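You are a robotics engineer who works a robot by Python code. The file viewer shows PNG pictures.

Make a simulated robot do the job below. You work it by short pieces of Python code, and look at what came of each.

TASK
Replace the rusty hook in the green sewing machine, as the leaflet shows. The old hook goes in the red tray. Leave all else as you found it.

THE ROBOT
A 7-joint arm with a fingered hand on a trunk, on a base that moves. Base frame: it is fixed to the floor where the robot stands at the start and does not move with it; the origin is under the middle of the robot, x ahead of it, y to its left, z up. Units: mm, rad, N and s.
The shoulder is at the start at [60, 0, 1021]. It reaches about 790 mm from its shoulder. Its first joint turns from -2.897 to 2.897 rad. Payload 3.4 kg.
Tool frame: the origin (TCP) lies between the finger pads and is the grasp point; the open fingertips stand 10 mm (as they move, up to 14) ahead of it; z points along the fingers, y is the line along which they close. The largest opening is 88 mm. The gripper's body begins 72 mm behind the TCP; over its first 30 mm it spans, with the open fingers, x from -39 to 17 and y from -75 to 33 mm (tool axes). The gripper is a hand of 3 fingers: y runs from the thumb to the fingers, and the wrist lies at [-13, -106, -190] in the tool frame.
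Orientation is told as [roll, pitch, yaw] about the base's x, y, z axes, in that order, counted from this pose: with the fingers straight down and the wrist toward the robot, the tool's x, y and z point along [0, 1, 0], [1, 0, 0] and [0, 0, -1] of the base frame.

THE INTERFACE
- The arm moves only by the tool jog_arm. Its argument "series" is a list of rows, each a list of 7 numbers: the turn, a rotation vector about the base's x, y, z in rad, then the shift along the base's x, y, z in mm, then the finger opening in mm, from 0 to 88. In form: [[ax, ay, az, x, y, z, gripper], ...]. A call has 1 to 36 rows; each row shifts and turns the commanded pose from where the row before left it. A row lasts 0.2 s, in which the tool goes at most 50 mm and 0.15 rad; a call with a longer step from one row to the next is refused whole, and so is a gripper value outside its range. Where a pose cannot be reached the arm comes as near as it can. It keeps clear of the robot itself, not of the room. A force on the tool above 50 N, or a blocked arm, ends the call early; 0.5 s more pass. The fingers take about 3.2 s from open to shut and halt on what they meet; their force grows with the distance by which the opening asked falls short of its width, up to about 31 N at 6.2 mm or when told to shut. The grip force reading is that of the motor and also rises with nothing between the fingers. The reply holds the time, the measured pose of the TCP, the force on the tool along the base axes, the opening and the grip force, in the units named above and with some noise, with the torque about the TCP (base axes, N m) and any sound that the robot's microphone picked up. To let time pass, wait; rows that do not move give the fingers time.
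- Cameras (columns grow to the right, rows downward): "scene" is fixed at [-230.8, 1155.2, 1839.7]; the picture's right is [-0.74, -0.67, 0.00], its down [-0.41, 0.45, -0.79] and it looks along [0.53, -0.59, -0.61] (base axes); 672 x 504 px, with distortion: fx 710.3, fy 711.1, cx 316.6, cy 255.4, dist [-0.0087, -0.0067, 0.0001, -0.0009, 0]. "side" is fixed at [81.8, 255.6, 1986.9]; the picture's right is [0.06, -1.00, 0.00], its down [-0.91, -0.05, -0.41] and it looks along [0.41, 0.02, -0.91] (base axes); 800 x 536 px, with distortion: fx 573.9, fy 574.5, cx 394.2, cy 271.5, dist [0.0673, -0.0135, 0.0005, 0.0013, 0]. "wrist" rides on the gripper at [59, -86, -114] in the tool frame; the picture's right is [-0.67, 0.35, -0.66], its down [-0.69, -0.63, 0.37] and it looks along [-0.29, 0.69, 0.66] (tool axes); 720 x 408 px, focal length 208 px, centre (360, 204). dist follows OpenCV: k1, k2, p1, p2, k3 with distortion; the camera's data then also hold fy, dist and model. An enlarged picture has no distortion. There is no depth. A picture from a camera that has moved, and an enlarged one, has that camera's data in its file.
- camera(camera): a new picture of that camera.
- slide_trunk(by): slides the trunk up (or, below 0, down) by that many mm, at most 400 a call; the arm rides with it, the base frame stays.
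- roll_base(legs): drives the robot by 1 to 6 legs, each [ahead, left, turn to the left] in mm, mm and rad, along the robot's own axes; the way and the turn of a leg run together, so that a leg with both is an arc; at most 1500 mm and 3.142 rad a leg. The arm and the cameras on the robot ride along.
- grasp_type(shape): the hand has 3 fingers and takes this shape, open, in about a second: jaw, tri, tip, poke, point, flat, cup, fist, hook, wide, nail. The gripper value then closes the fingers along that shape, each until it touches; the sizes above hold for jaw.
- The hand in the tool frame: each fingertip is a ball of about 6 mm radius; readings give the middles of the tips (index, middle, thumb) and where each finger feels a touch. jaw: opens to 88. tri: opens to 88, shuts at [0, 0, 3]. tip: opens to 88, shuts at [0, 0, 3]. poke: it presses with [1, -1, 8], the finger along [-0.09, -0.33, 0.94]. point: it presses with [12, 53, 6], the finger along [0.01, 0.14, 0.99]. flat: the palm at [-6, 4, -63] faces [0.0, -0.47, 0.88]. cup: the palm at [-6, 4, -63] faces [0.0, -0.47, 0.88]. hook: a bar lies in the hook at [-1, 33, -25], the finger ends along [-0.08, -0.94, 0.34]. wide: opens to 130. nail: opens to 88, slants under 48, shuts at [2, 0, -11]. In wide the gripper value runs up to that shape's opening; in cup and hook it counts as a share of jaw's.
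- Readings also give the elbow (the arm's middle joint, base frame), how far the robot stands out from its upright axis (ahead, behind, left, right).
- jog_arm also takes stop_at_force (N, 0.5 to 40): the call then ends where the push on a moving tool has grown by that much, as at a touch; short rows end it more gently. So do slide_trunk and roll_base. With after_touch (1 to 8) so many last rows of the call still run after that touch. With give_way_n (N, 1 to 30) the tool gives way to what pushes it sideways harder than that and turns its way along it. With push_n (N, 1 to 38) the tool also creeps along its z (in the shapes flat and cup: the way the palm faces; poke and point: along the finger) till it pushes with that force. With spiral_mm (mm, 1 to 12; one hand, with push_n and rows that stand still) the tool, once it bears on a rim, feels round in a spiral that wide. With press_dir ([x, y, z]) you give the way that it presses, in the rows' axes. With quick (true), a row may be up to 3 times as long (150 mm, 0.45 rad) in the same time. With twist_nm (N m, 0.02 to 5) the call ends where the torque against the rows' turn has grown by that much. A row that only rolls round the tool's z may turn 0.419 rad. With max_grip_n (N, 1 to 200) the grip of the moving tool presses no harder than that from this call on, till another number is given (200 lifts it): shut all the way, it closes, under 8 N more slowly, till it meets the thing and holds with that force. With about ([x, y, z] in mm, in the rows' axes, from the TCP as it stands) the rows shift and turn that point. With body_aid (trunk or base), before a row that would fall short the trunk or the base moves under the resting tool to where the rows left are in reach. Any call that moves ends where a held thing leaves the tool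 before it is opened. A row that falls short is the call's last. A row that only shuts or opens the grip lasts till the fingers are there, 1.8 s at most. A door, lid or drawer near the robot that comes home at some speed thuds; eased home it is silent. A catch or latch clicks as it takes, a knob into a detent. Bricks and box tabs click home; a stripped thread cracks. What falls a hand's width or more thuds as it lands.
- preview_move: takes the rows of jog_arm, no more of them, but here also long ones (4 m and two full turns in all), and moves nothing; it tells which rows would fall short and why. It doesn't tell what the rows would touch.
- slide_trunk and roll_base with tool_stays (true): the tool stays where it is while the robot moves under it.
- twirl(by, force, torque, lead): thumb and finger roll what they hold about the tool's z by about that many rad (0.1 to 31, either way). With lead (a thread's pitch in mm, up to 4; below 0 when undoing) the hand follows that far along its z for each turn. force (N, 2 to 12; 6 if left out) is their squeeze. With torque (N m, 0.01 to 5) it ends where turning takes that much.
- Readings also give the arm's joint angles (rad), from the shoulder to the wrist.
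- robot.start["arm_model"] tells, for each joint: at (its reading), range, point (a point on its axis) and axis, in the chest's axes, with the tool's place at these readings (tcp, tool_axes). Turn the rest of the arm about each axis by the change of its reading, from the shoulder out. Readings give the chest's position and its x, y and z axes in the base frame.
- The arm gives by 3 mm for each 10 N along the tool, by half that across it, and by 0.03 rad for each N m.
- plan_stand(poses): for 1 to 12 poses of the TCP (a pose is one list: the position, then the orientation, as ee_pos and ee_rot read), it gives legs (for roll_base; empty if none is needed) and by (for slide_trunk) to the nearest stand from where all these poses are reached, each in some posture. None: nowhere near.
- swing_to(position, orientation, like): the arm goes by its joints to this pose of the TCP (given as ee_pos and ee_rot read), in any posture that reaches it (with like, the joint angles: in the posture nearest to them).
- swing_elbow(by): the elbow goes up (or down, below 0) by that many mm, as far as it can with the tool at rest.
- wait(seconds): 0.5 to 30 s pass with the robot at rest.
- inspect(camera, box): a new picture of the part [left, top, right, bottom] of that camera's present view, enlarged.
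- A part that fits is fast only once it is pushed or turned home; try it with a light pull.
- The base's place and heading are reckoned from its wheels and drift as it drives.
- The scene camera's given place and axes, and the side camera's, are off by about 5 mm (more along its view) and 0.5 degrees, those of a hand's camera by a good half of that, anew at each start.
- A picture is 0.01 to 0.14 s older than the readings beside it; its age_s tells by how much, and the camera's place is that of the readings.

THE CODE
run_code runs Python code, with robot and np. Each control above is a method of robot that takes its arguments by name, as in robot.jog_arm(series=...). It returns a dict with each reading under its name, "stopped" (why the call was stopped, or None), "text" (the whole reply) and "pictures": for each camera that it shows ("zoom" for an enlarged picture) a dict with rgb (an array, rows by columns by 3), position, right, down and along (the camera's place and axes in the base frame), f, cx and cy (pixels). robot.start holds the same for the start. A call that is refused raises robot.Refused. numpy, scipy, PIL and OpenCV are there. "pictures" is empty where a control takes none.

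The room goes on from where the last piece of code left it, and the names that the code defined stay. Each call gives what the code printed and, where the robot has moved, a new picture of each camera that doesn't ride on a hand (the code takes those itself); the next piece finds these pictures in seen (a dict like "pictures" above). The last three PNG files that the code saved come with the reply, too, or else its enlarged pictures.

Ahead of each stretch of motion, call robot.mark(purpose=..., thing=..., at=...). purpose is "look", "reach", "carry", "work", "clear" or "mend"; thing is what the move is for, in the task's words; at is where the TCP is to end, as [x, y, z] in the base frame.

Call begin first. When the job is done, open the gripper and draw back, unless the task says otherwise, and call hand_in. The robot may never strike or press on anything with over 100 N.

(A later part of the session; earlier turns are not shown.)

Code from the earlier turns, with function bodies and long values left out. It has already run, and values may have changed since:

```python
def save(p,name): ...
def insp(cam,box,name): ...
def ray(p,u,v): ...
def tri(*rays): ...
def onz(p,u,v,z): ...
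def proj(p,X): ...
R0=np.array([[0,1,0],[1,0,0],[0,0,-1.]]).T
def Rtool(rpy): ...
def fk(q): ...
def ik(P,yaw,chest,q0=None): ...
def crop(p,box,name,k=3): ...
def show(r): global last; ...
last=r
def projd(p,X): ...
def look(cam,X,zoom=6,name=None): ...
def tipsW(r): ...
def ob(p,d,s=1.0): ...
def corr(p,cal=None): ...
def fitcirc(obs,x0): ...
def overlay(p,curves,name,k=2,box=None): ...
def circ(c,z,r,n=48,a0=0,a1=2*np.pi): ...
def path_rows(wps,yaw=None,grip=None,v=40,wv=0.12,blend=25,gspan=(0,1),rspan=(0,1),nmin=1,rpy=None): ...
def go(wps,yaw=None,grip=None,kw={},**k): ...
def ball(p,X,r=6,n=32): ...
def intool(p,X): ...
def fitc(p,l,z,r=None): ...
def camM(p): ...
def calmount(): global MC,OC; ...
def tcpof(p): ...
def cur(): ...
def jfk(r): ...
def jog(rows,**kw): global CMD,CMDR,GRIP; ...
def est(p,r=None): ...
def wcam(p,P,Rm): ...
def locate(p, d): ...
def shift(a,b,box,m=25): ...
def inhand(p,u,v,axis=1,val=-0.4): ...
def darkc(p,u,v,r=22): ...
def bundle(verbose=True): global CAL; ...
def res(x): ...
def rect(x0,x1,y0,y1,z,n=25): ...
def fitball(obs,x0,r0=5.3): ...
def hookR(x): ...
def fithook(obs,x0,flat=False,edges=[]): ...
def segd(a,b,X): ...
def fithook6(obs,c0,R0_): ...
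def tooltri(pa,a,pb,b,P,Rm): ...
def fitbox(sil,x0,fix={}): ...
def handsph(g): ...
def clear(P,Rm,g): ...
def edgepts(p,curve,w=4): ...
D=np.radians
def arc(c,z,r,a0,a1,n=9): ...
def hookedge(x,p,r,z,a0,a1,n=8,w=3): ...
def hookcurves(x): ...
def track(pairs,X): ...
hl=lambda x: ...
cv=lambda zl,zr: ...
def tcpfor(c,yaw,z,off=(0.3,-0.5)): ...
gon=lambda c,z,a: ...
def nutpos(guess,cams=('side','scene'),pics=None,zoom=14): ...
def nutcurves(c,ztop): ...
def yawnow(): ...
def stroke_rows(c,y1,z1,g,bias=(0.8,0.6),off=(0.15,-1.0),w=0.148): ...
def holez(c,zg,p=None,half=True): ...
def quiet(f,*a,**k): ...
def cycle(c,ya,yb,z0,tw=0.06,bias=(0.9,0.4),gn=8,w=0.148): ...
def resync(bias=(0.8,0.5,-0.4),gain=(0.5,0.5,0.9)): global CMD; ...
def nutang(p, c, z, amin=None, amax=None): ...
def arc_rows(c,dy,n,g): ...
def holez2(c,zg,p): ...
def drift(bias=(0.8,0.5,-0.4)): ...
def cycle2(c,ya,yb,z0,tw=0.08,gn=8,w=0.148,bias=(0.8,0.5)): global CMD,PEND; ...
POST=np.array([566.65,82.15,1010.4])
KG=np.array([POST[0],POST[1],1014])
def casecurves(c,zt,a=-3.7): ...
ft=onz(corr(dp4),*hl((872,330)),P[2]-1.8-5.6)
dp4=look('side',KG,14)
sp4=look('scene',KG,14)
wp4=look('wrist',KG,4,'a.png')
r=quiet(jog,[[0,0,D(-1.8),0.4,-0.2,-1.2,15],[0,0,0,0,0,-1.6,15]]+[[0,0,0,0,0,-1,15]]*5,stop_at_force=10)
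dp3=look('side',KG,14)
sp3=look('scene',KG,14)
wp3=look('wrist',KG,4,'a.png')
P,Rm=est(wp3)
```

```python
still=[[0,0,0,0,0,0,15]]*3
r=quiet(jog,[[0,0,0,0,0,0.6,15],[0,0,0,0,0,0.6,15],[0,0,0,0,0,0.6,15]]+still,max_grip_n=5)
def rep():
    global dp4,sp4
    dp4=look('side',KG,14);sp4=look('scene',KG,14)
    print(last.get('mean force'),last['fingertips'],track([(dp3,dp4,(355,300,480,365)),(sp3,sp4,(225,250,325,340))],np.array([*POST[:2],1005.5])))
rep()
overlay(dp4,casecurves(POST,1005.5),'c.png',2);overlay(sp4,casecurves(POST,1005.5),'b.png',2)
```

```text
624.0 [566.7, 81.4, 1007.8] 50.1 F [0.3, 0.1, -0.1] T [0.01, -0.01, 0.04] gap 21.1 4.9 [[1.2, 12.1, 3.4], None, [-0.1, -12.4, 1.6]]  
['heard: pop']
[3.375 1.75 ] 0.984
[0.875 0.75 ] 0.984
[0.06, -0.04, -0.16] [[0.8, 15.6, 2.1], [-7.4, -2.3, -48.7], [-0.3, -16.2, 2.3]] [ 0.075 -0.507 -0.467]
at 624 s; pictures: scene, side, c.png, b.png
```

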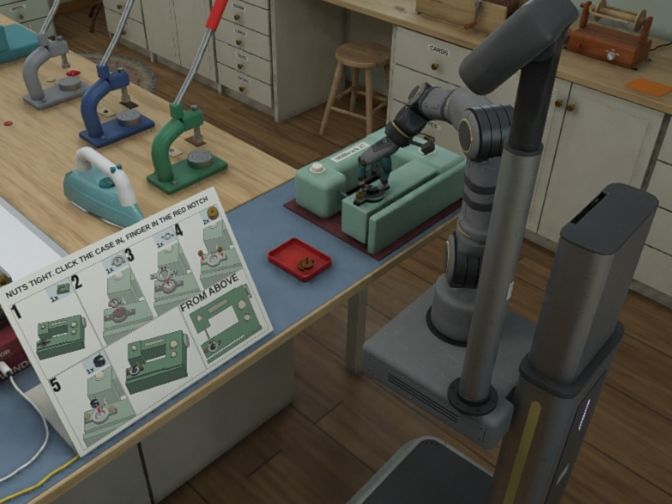

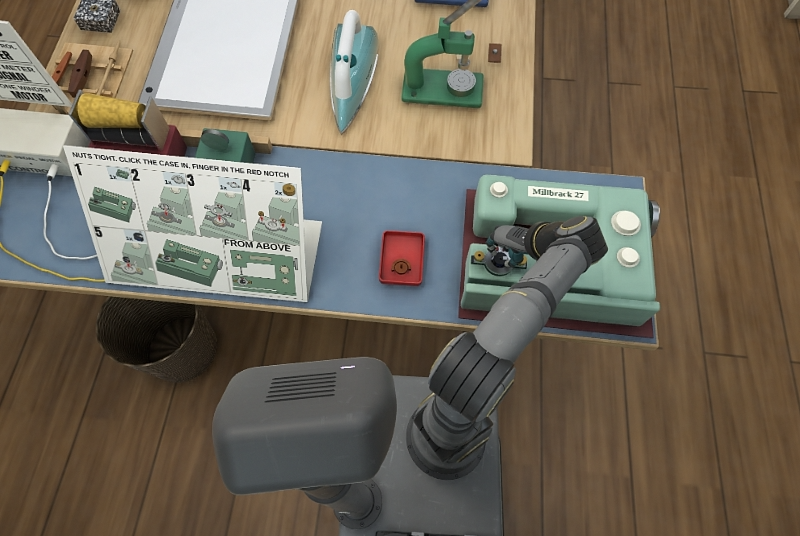

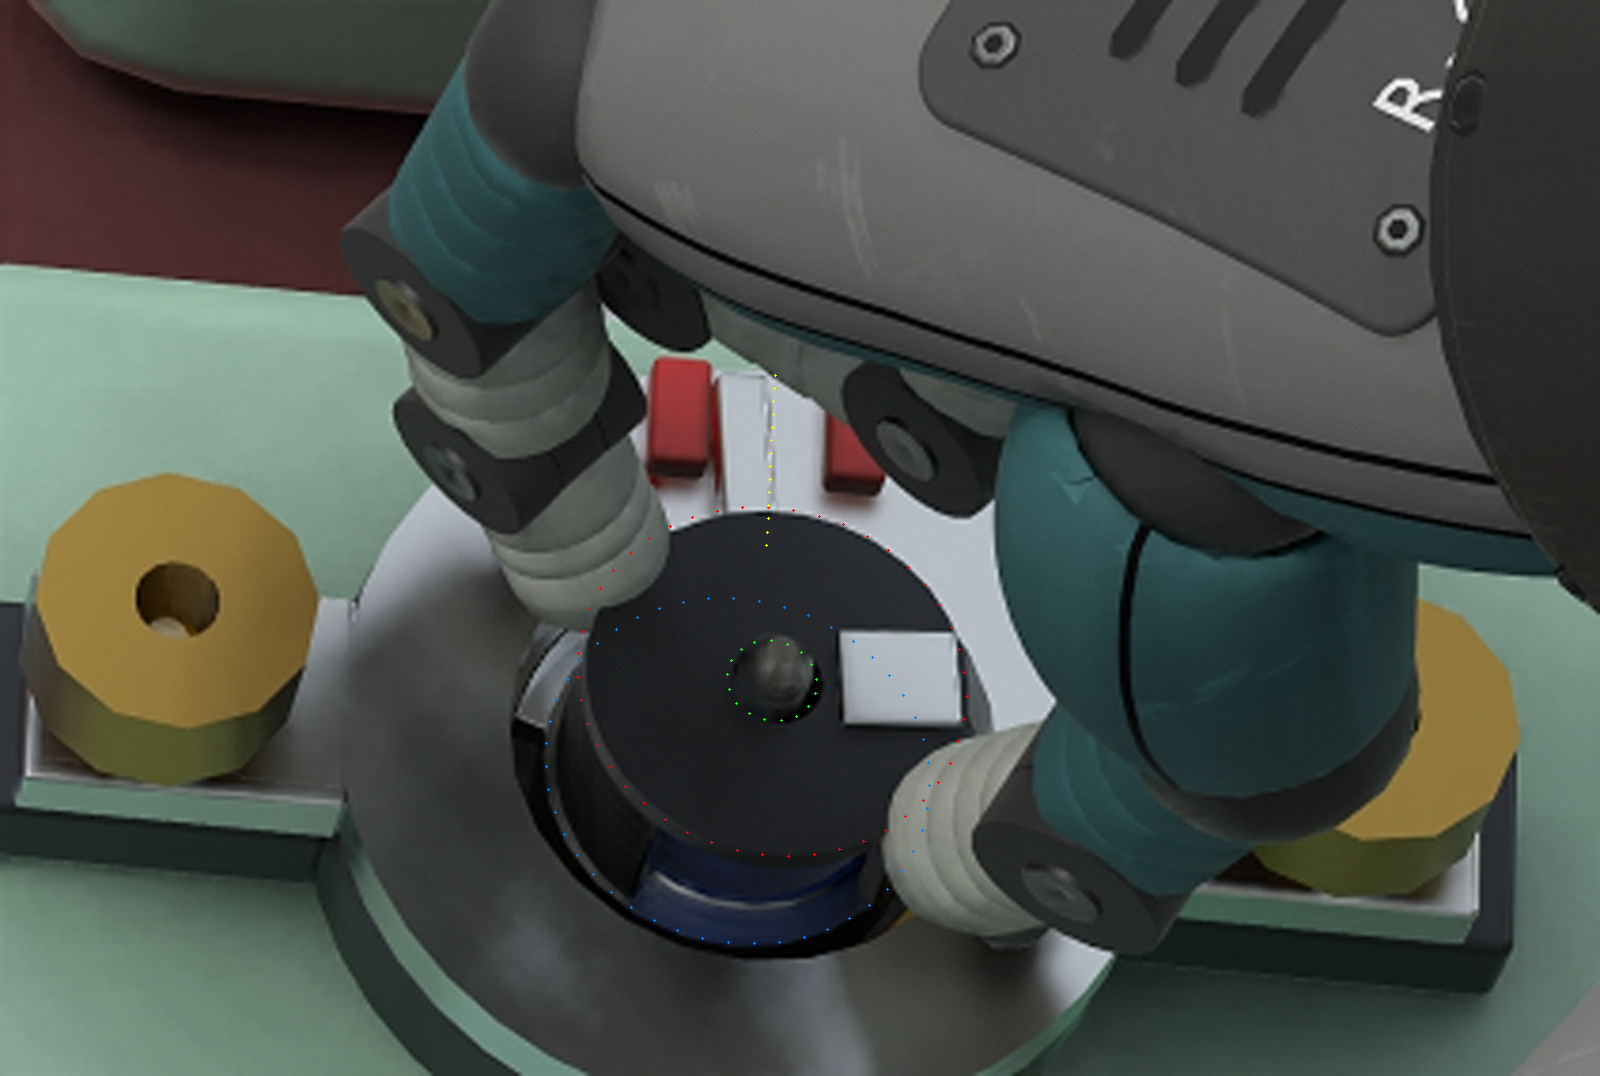

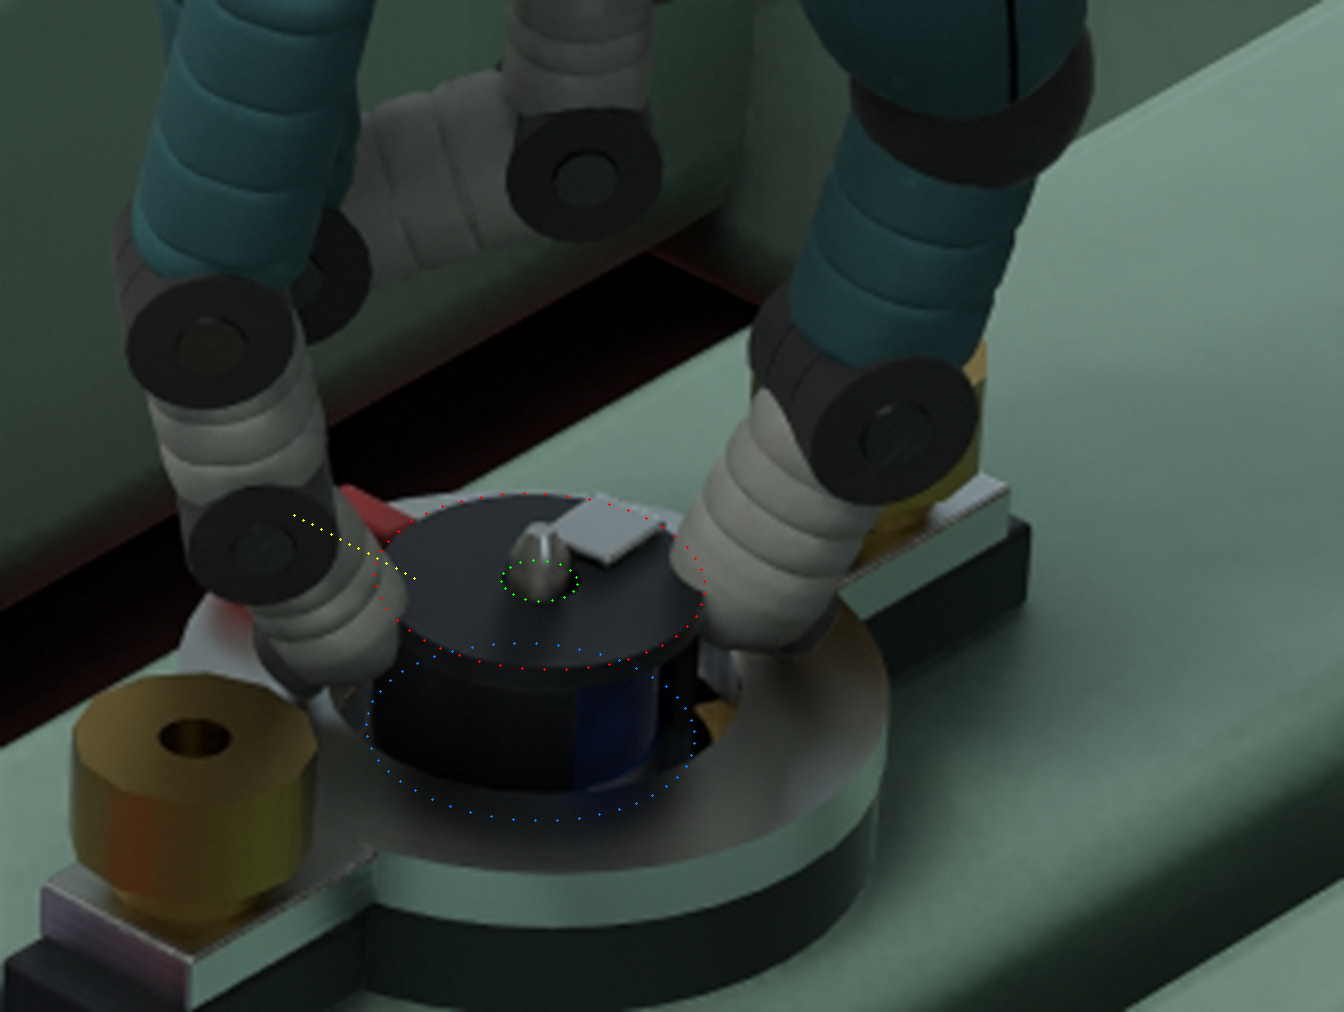

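```python
robot.mark(purpose="mend",thing="bobbin case",at=[567.0,81.8,1009.5])
r=quiet(jog,[[0,0,D(-1),0,0.1,2,15],[0,0,D(-1.5),0.1,0.1,3.5,15],[0,0,D(-1.5),0.1,0.1,3.2,15],[0,0,D(-1),0,0.1,2,15]],stop_at_force=5)
print(r['fingertips'])
dp4=look('side',KG,14);sp4=look('scene',KG,14);wp4=look('wrist',KG,4,'a.png');P,Rm=est(wp4);print(P)
overlay(dp4,casecurves(POST,P[2]-2.5),'c.png',2);overlay(sp4,casecurves(POST,P[2]-2.5),'b.png',2)
```

```text
625.2 [566.9, 82.6, 1018.7] 45.0 F [-0.9, 0.0, 0.0] T [0.03, -0.03, -0.02] gap 21.0 4.5 [[0.4, 13.5, 3.8], None, [0.3, -11.4, 1.9]]  
[[-0.4, 17.9, 3.0], [-7.4, -2.3, -48.7], [-0.3, -16.2, 2.3]]
[ 567.225   82.536 1017.64 ]
at 625 s; pictures: scene, side, a.png, c.png, b.png
```

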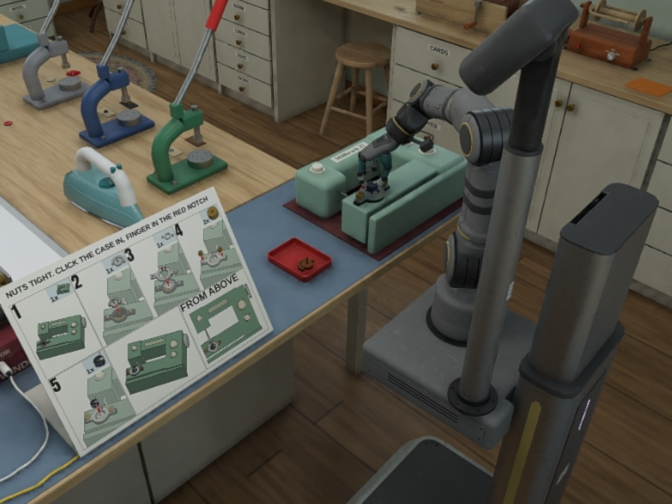

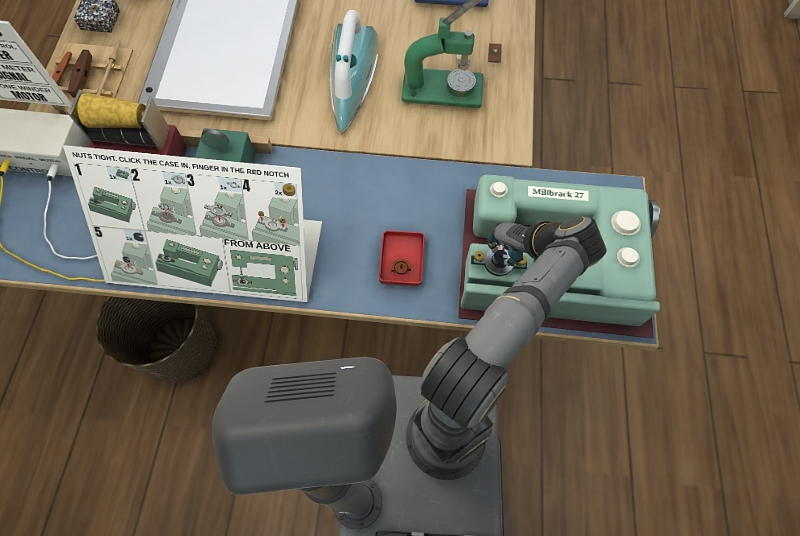

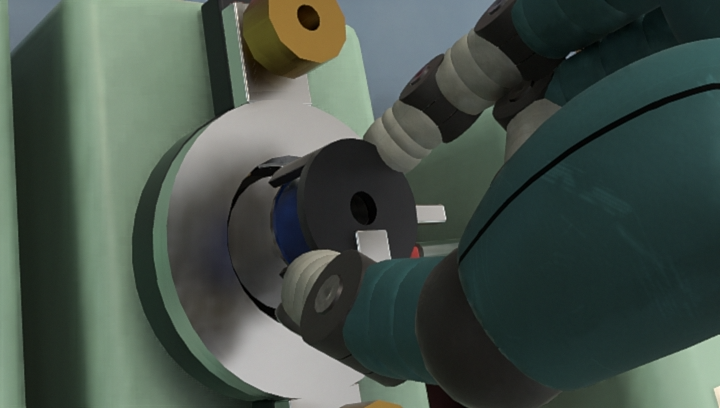

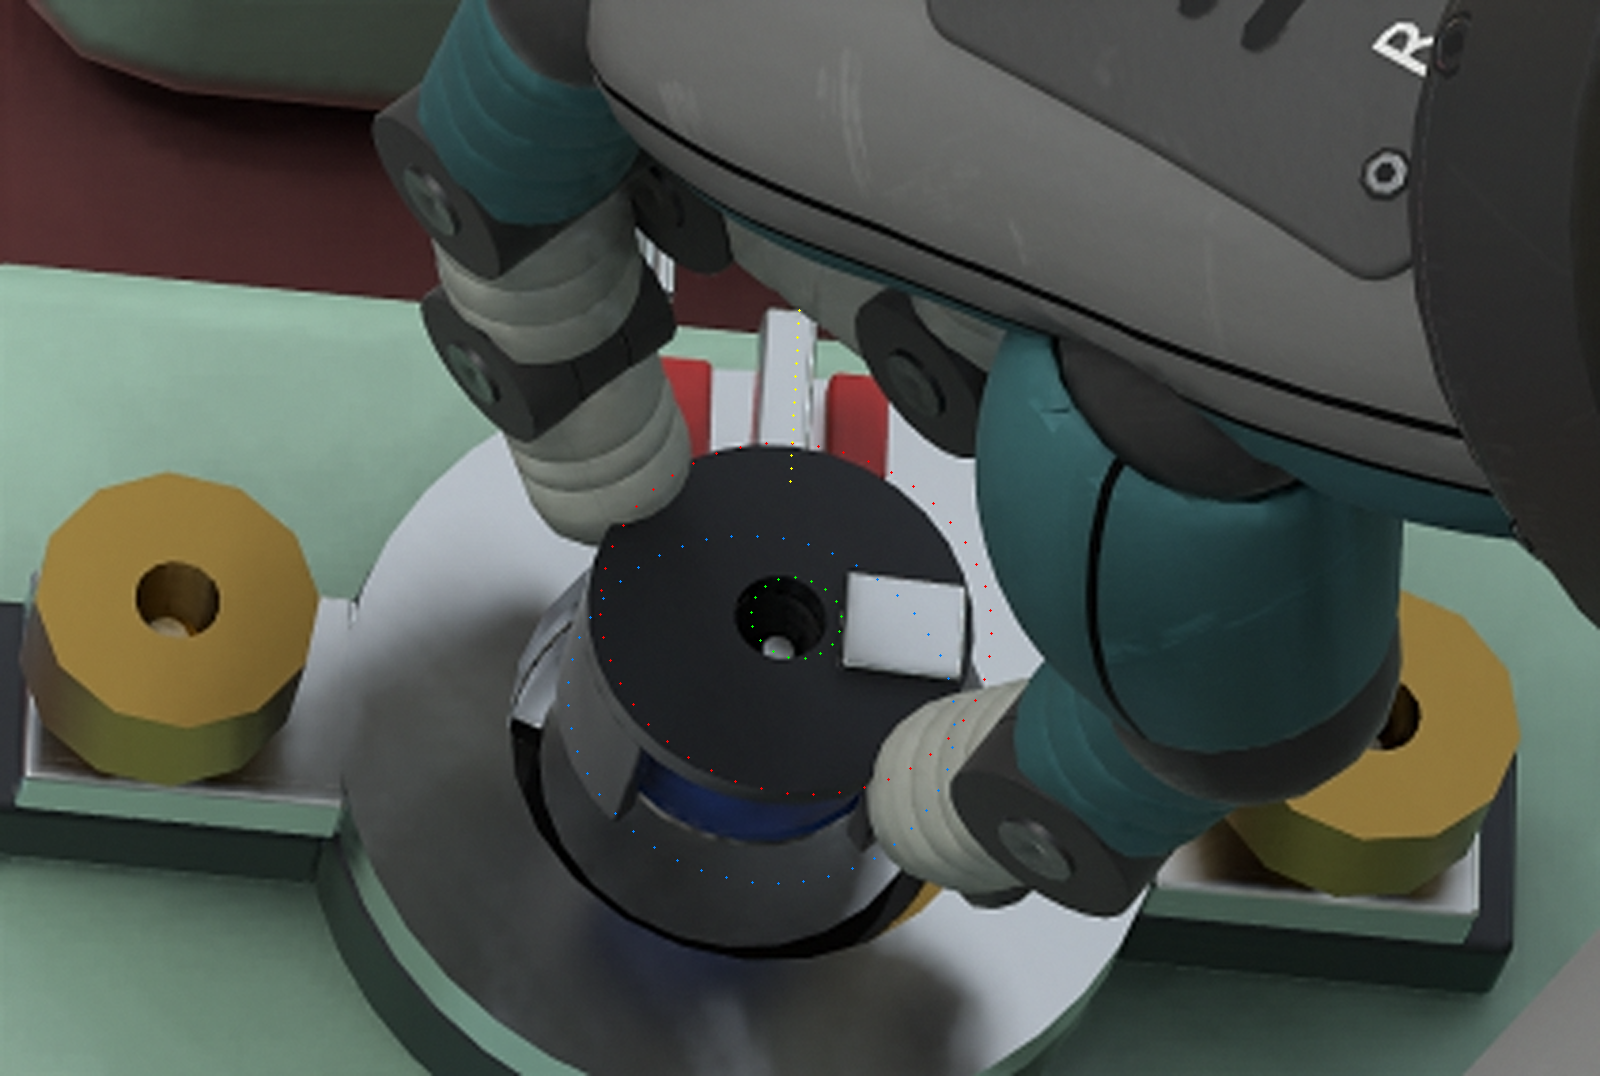

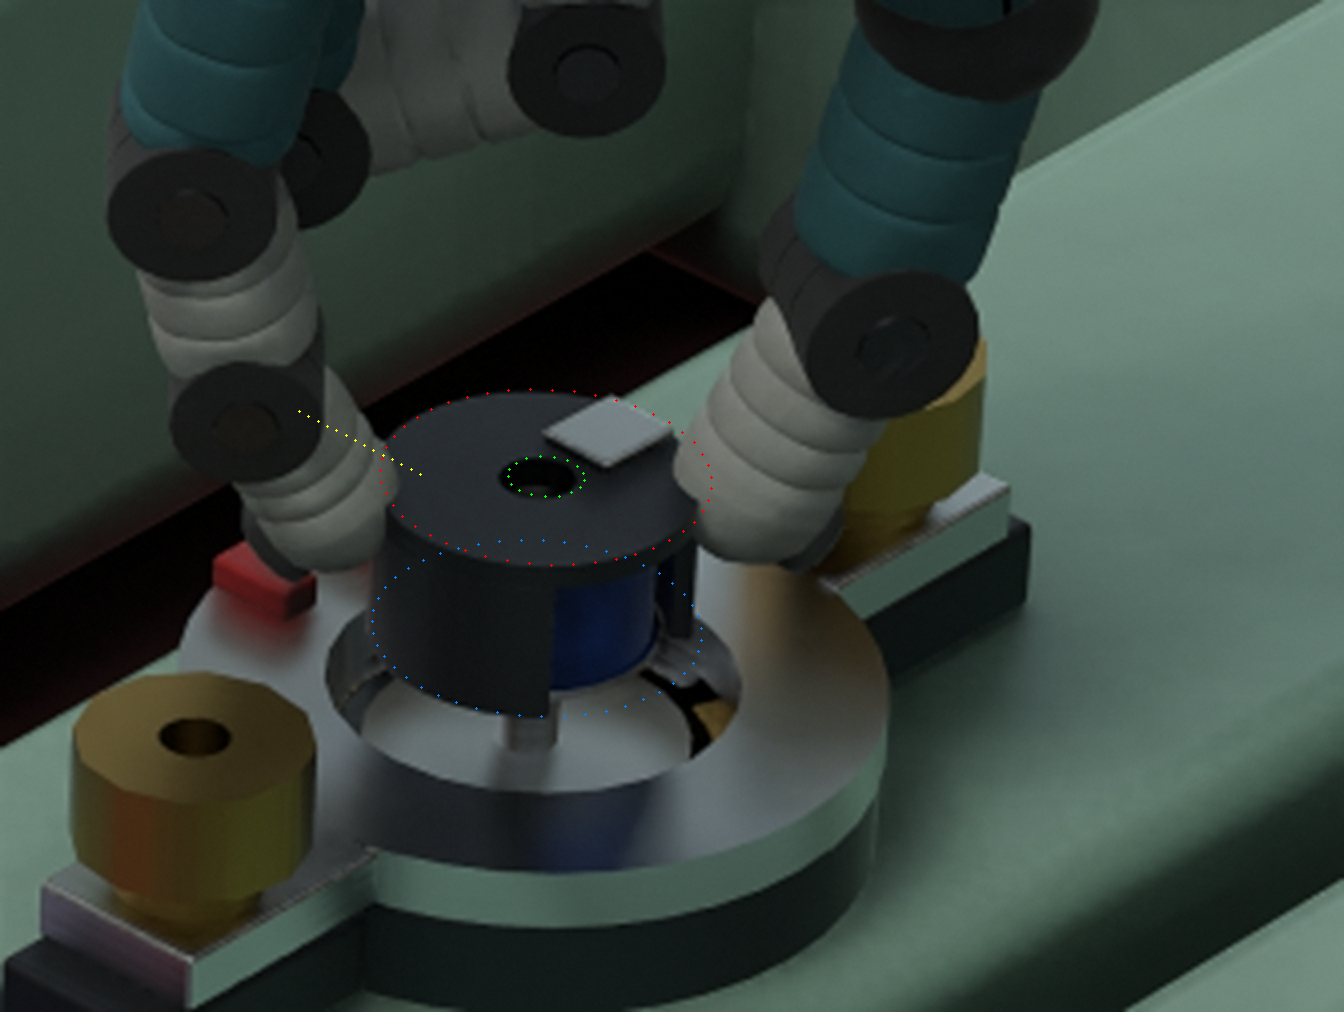

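```python
r=quiet(jog,[[0,0,0,0,-0.3,-2,15],[0,0,0,0,-0.3,-3,15],[0,0,0,0,0,-2.2,15],[0,0,0,0,0,-1.3,15]],stop_at_force=3)
print(r['fingertips'])
dp4=look('side',KG,14);sp4=look('scene',KG,14);wp4=look('wrist',KG,4,'a.png');P,Rm=est(wp4);print(P)
overlay(dp4,casecurves(POST,1007),'c.png',2);overlay(sp4,casecurves(POST,1007),'b.png',2)
```

```text
626.3 [567.2, 81.8, 1010.2] 45.0 F [0.6, 0.0, 0.4] T [0.04, 0.02, 0.02] gap 21.0 4.7 [[0.4, 13.2, 2.2], None, [-0.3, -11.9, 2.6]]  
[[-0.4, 17.9, 3.0], [-7.4, -2.3, -48.7], [-0.3, -16.2, 2.3]]
[ 567.683   81.498 1009.395]
at 626 s; pictures: scene, side, a.png, c.png, b.png
```

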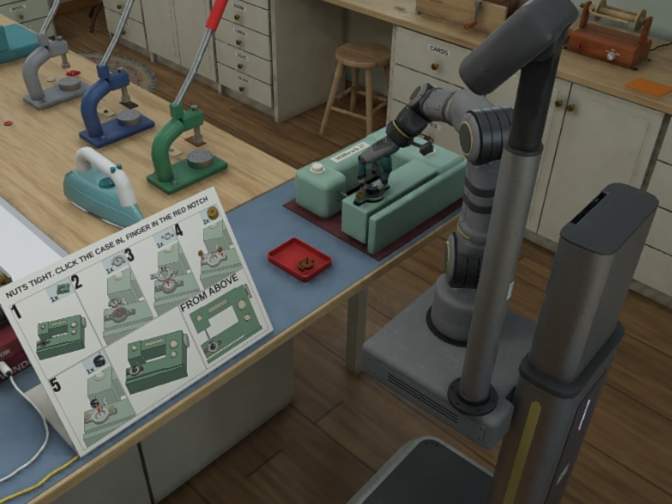

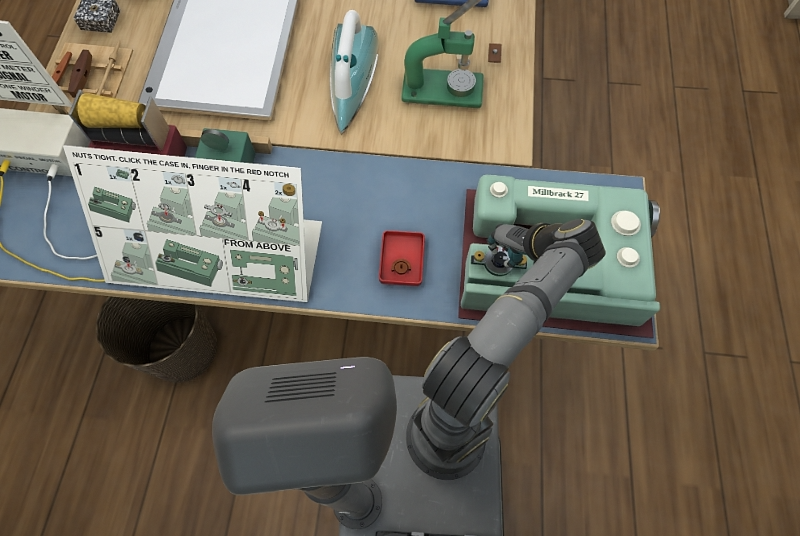

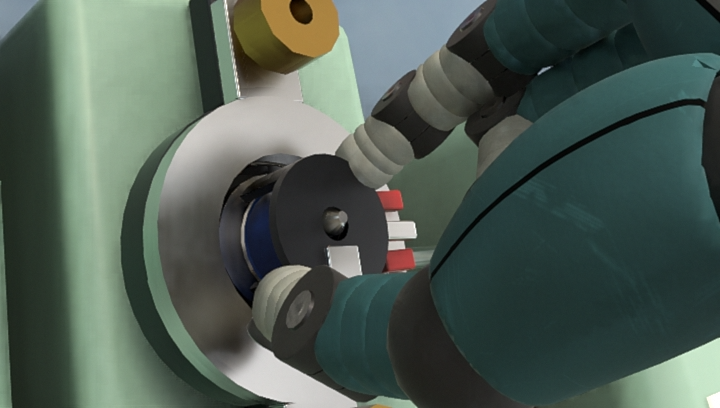

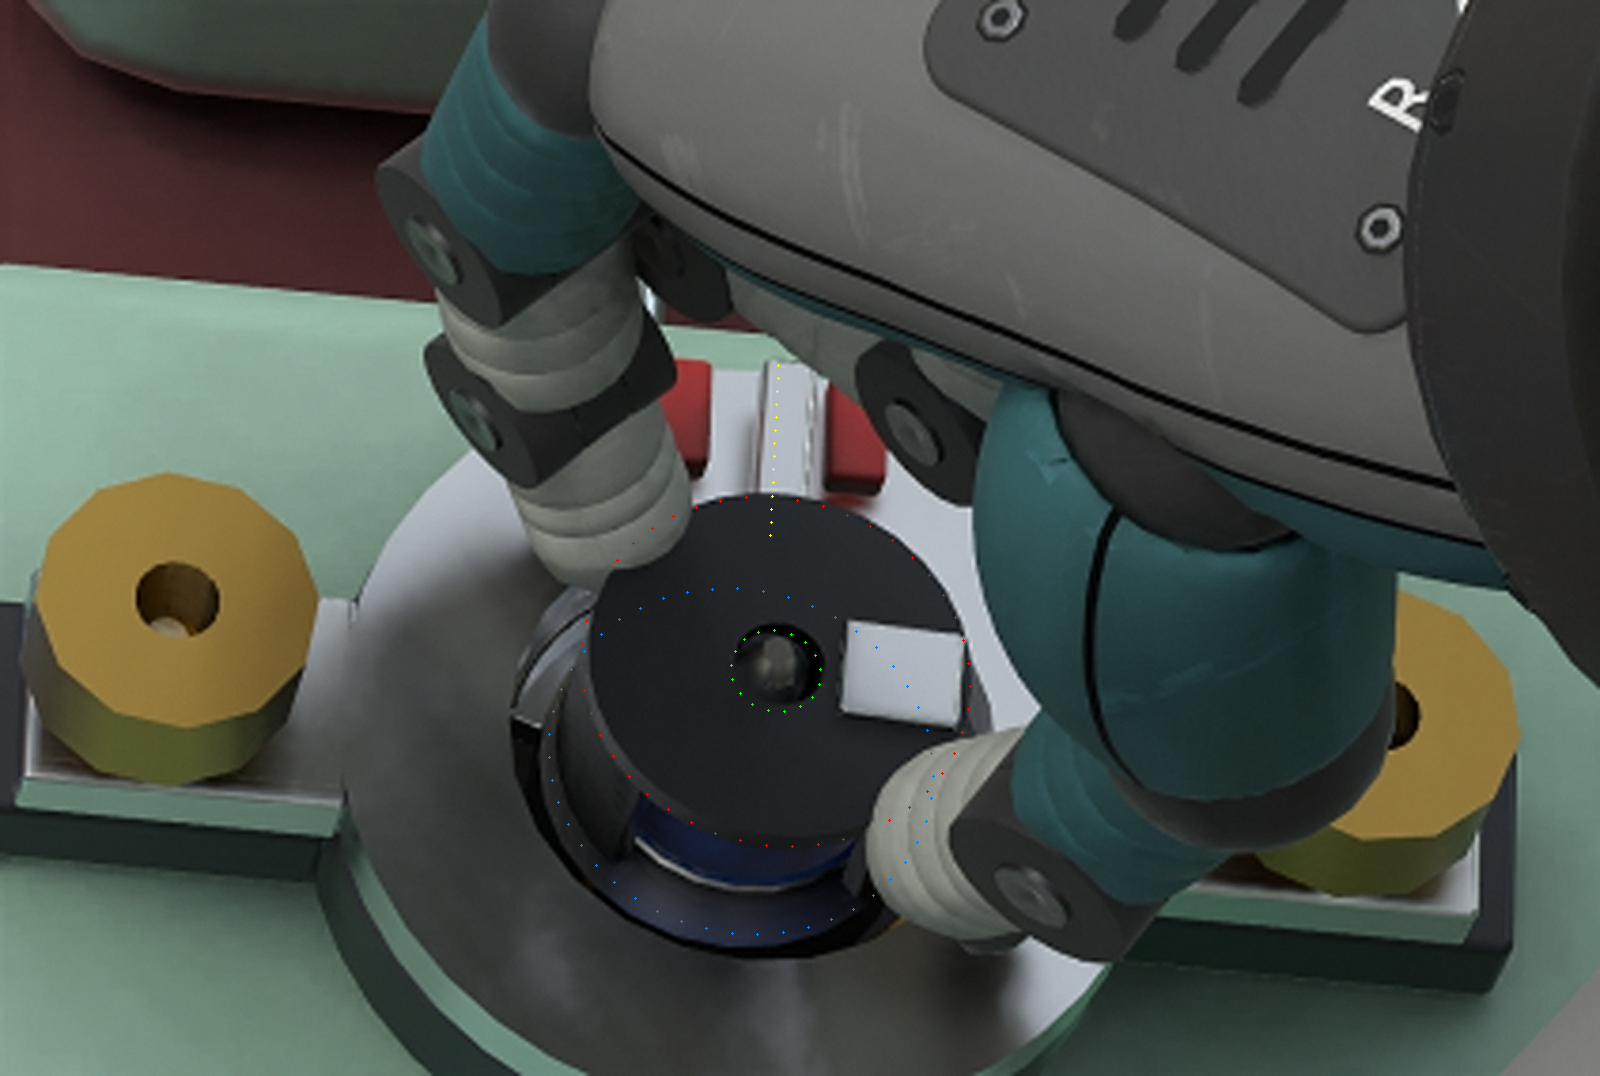

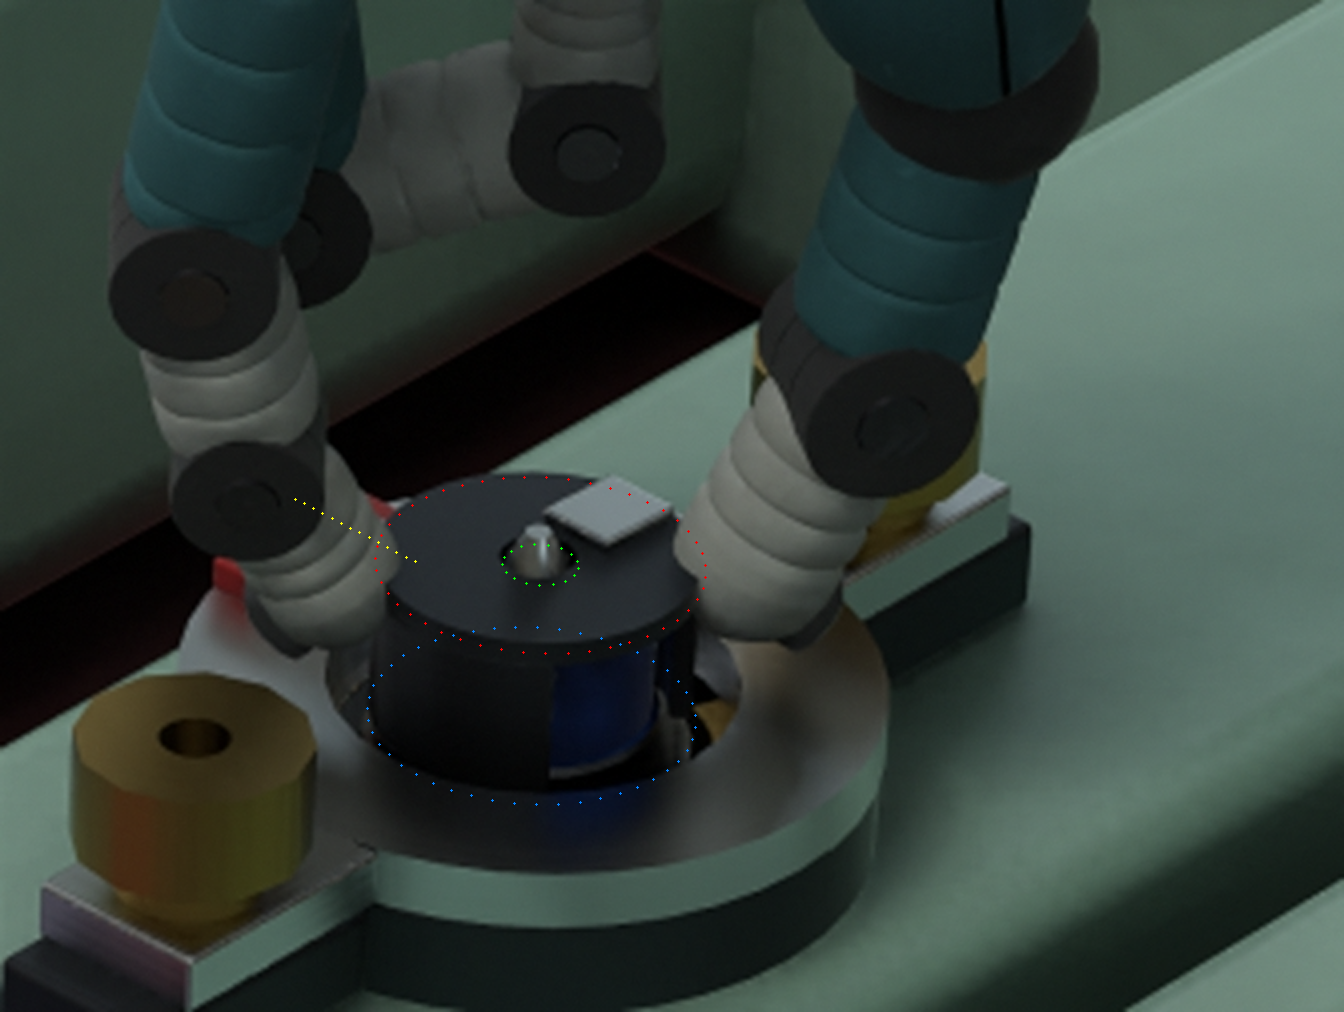

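```python
r=quiet(jog,[[0,0,0,0,0,0,32]])
CMD=P.copy()
robot.mark(purpose="reach",thing="bobbin case",at=[567.0,82.2,1016])
r=quiet(jog,[[0,0,0,-0.2,0.2,3,32],[0,0,0,-0.3,0.3,5,32],[0,0,0,-0.1,0.1,3,32],[0,0,0,0,0,1.5,6],[0,0,0,0,0,0,5]])
print(r['fingertips'])
dp4=look('side',KG,14);sp4=look('scene',KG,14);wp4=look('wrist',KG,4,'a.png');P,Rm=est(wp4);print(P)
overlay(dp4,casecurves(POST,1005.5),'c.png',2);overlay(sp4,casecurves(POST,1005.5),'b.png',2)
```

```text
627.8 [567.2, 81.8, 1010.3] 45.0 F [-0.5, 0.0, 0.5] T [0.02, 0.03, -0.02] gap 31.3 0.0 None  
629.9 [567.7, 81.5, 1022.3] 45.0 F [0.2, 0.3, 0.7] T [0.02, 0.01, 0.0] gap 5.7 0.0 None  
[[0.9, 3.7, 3.1], [-7.8, -3.2, -40.7], [0.2, -7.3, 1.7]]
[ 567.437   81.439 1022.14 ]
at 630 s; pictures: scene, side, a.png, c.png, b.png
```

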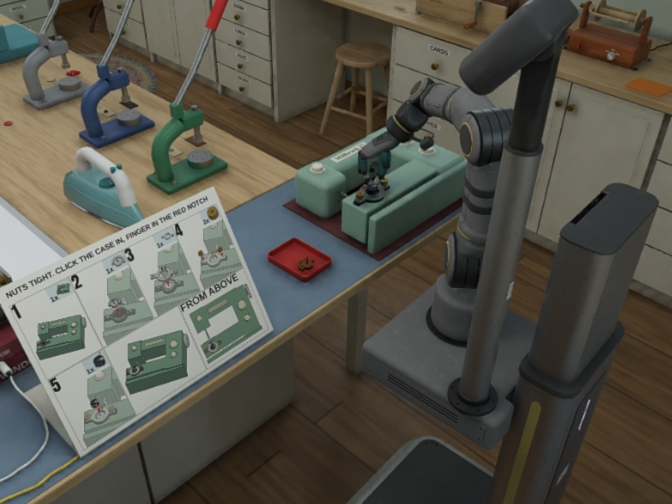

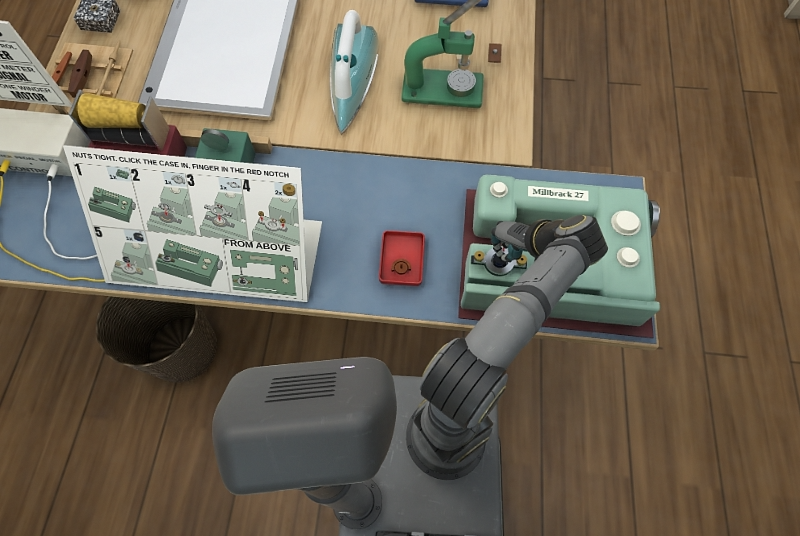

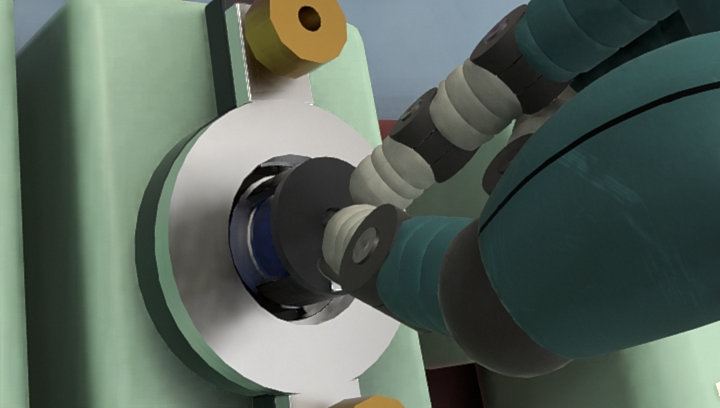

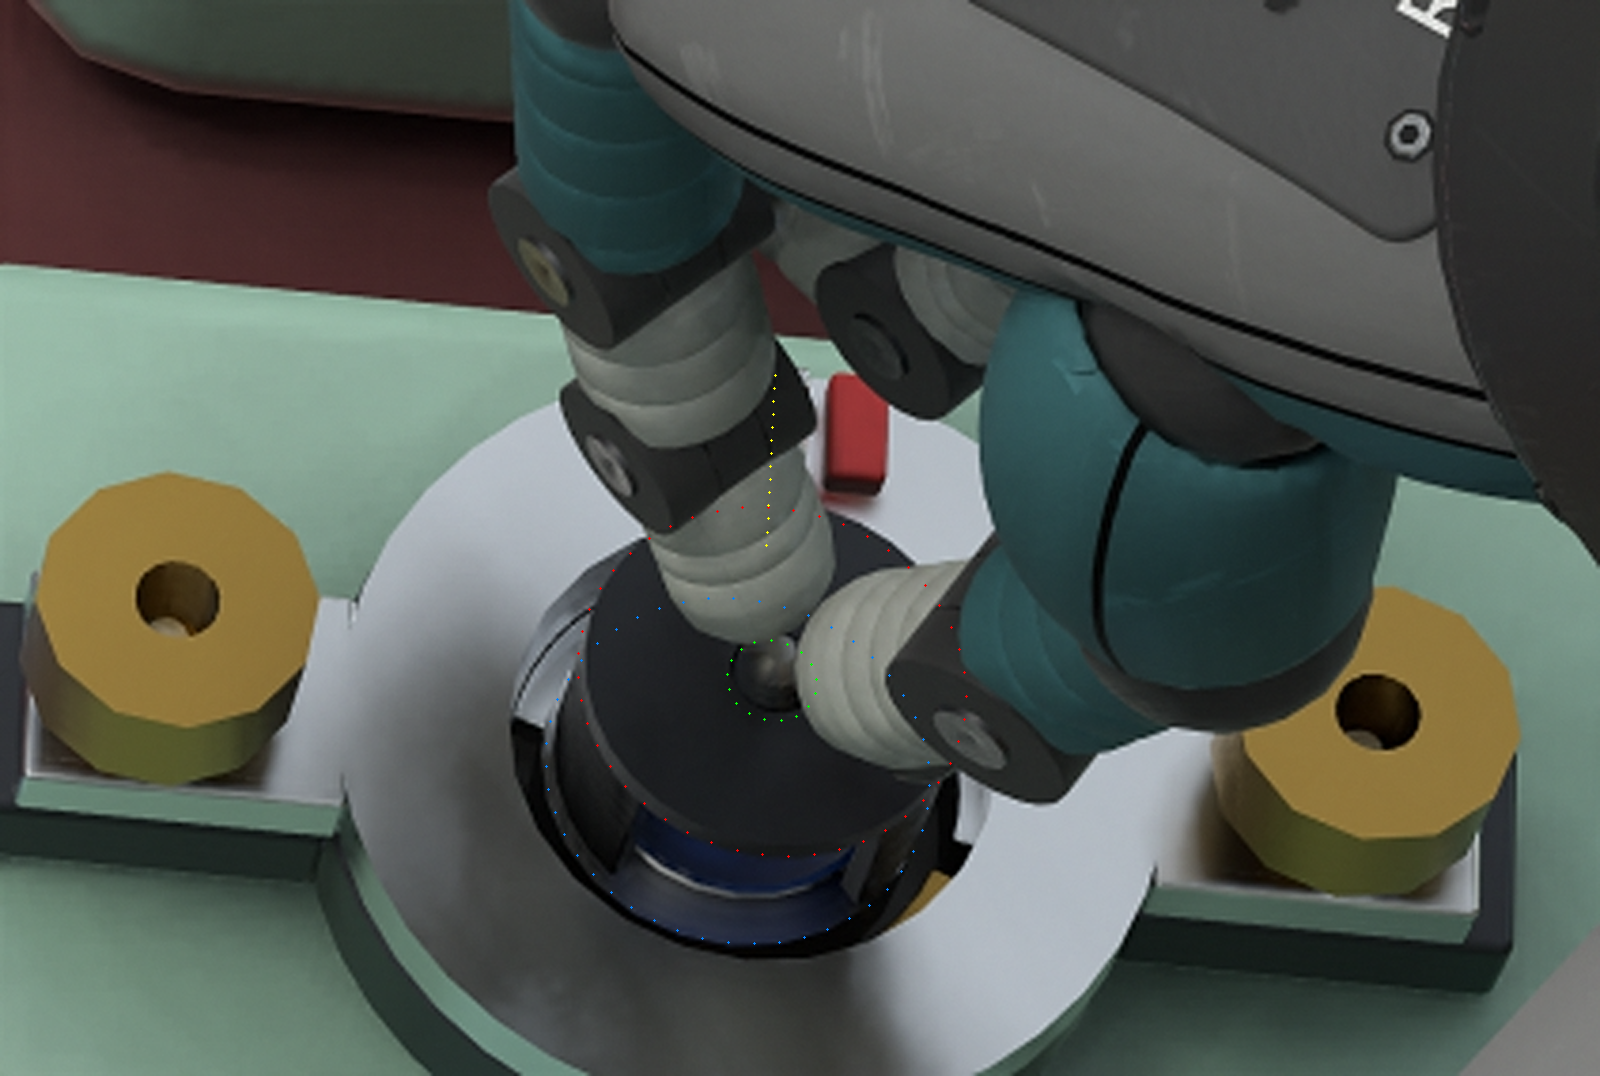

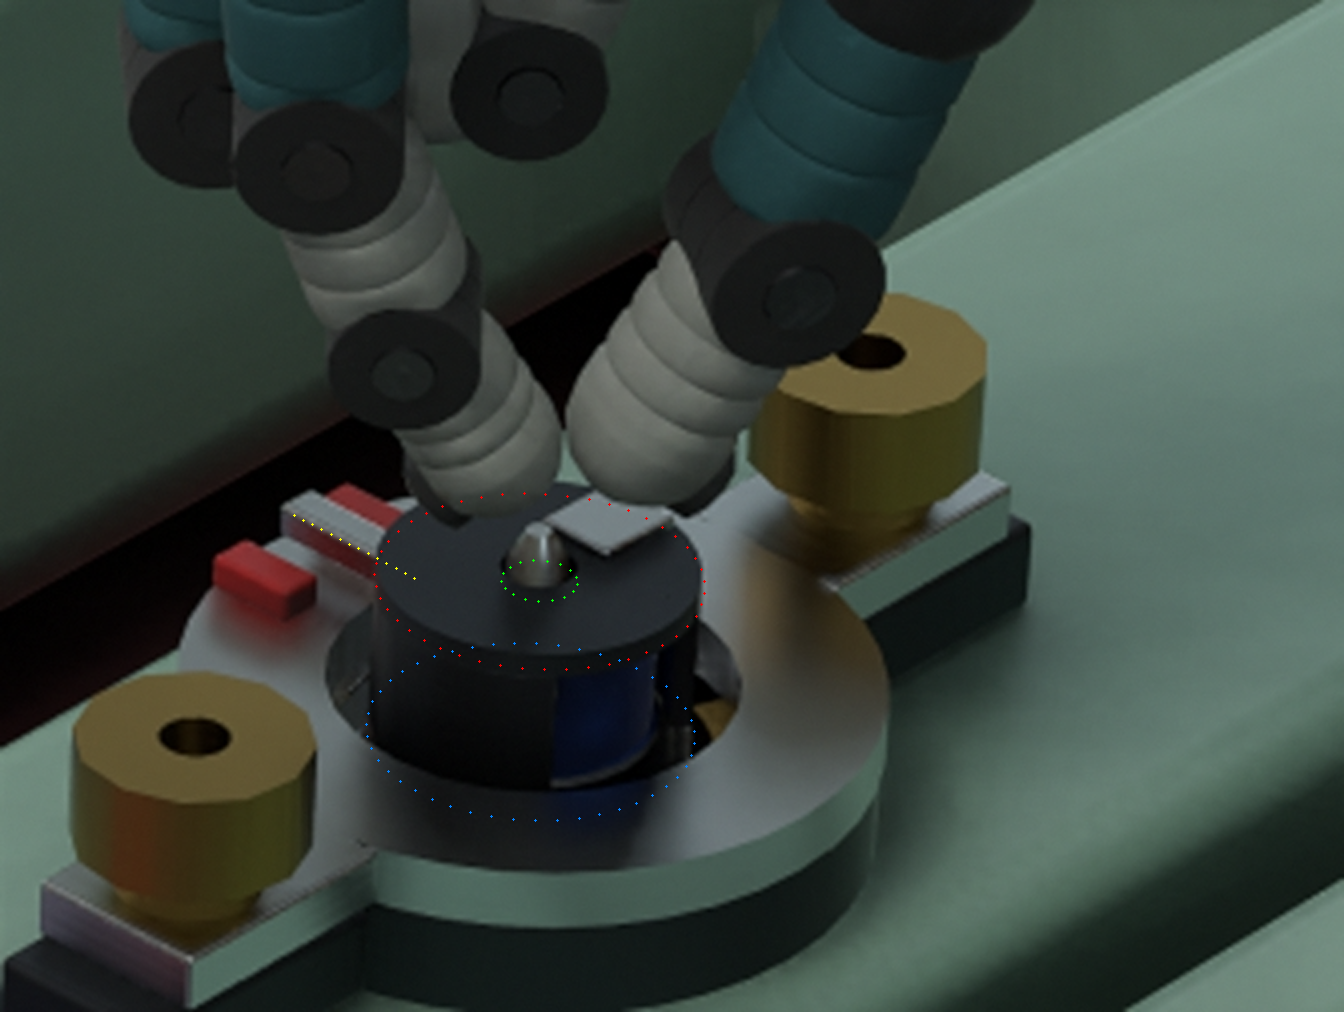

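```python
r=quiet(jog,[[0,0,0,0.3,0.5,-1,9],[0,0,0,0.3,0.5,-1.5,9],[0,0,0,0,0,0,9]])
print(r['fingertips'])
dp4=look('side',KG,14);sp4=look('scene',KG,14);wp4=look('wrist',KG,4,'a.png');P,Rm=est(wp4);print(P,[P+Rm.as_matrix()@R0@np.array(t)-POST for t in r['fingertips'][::2]])
overlay(dp4,casecurves(POST,1005.5),'c.png',2);overlay(sp4,casecurves(POST,1005.5),'b.png',2)
```

```text
630.7 [566.4, 83.0, 1020.5] 45.0 F [-0.8, 0.6, -0.5] T [0.0, 0.0, 0.0] gap 8.7 0.2 None  
[[0.7, 9.7, 2.9], [-6.1, -2.8, -40.4], [0.1, -10.7, 2.8]]
[ 567.152   82.341 1019.682] [array([6.865, 7.568, 6.437]), array([-7.113, -7.304,  6.421])]
at 631 s; pictures: scene, side, a.png, c.png, b.png
```

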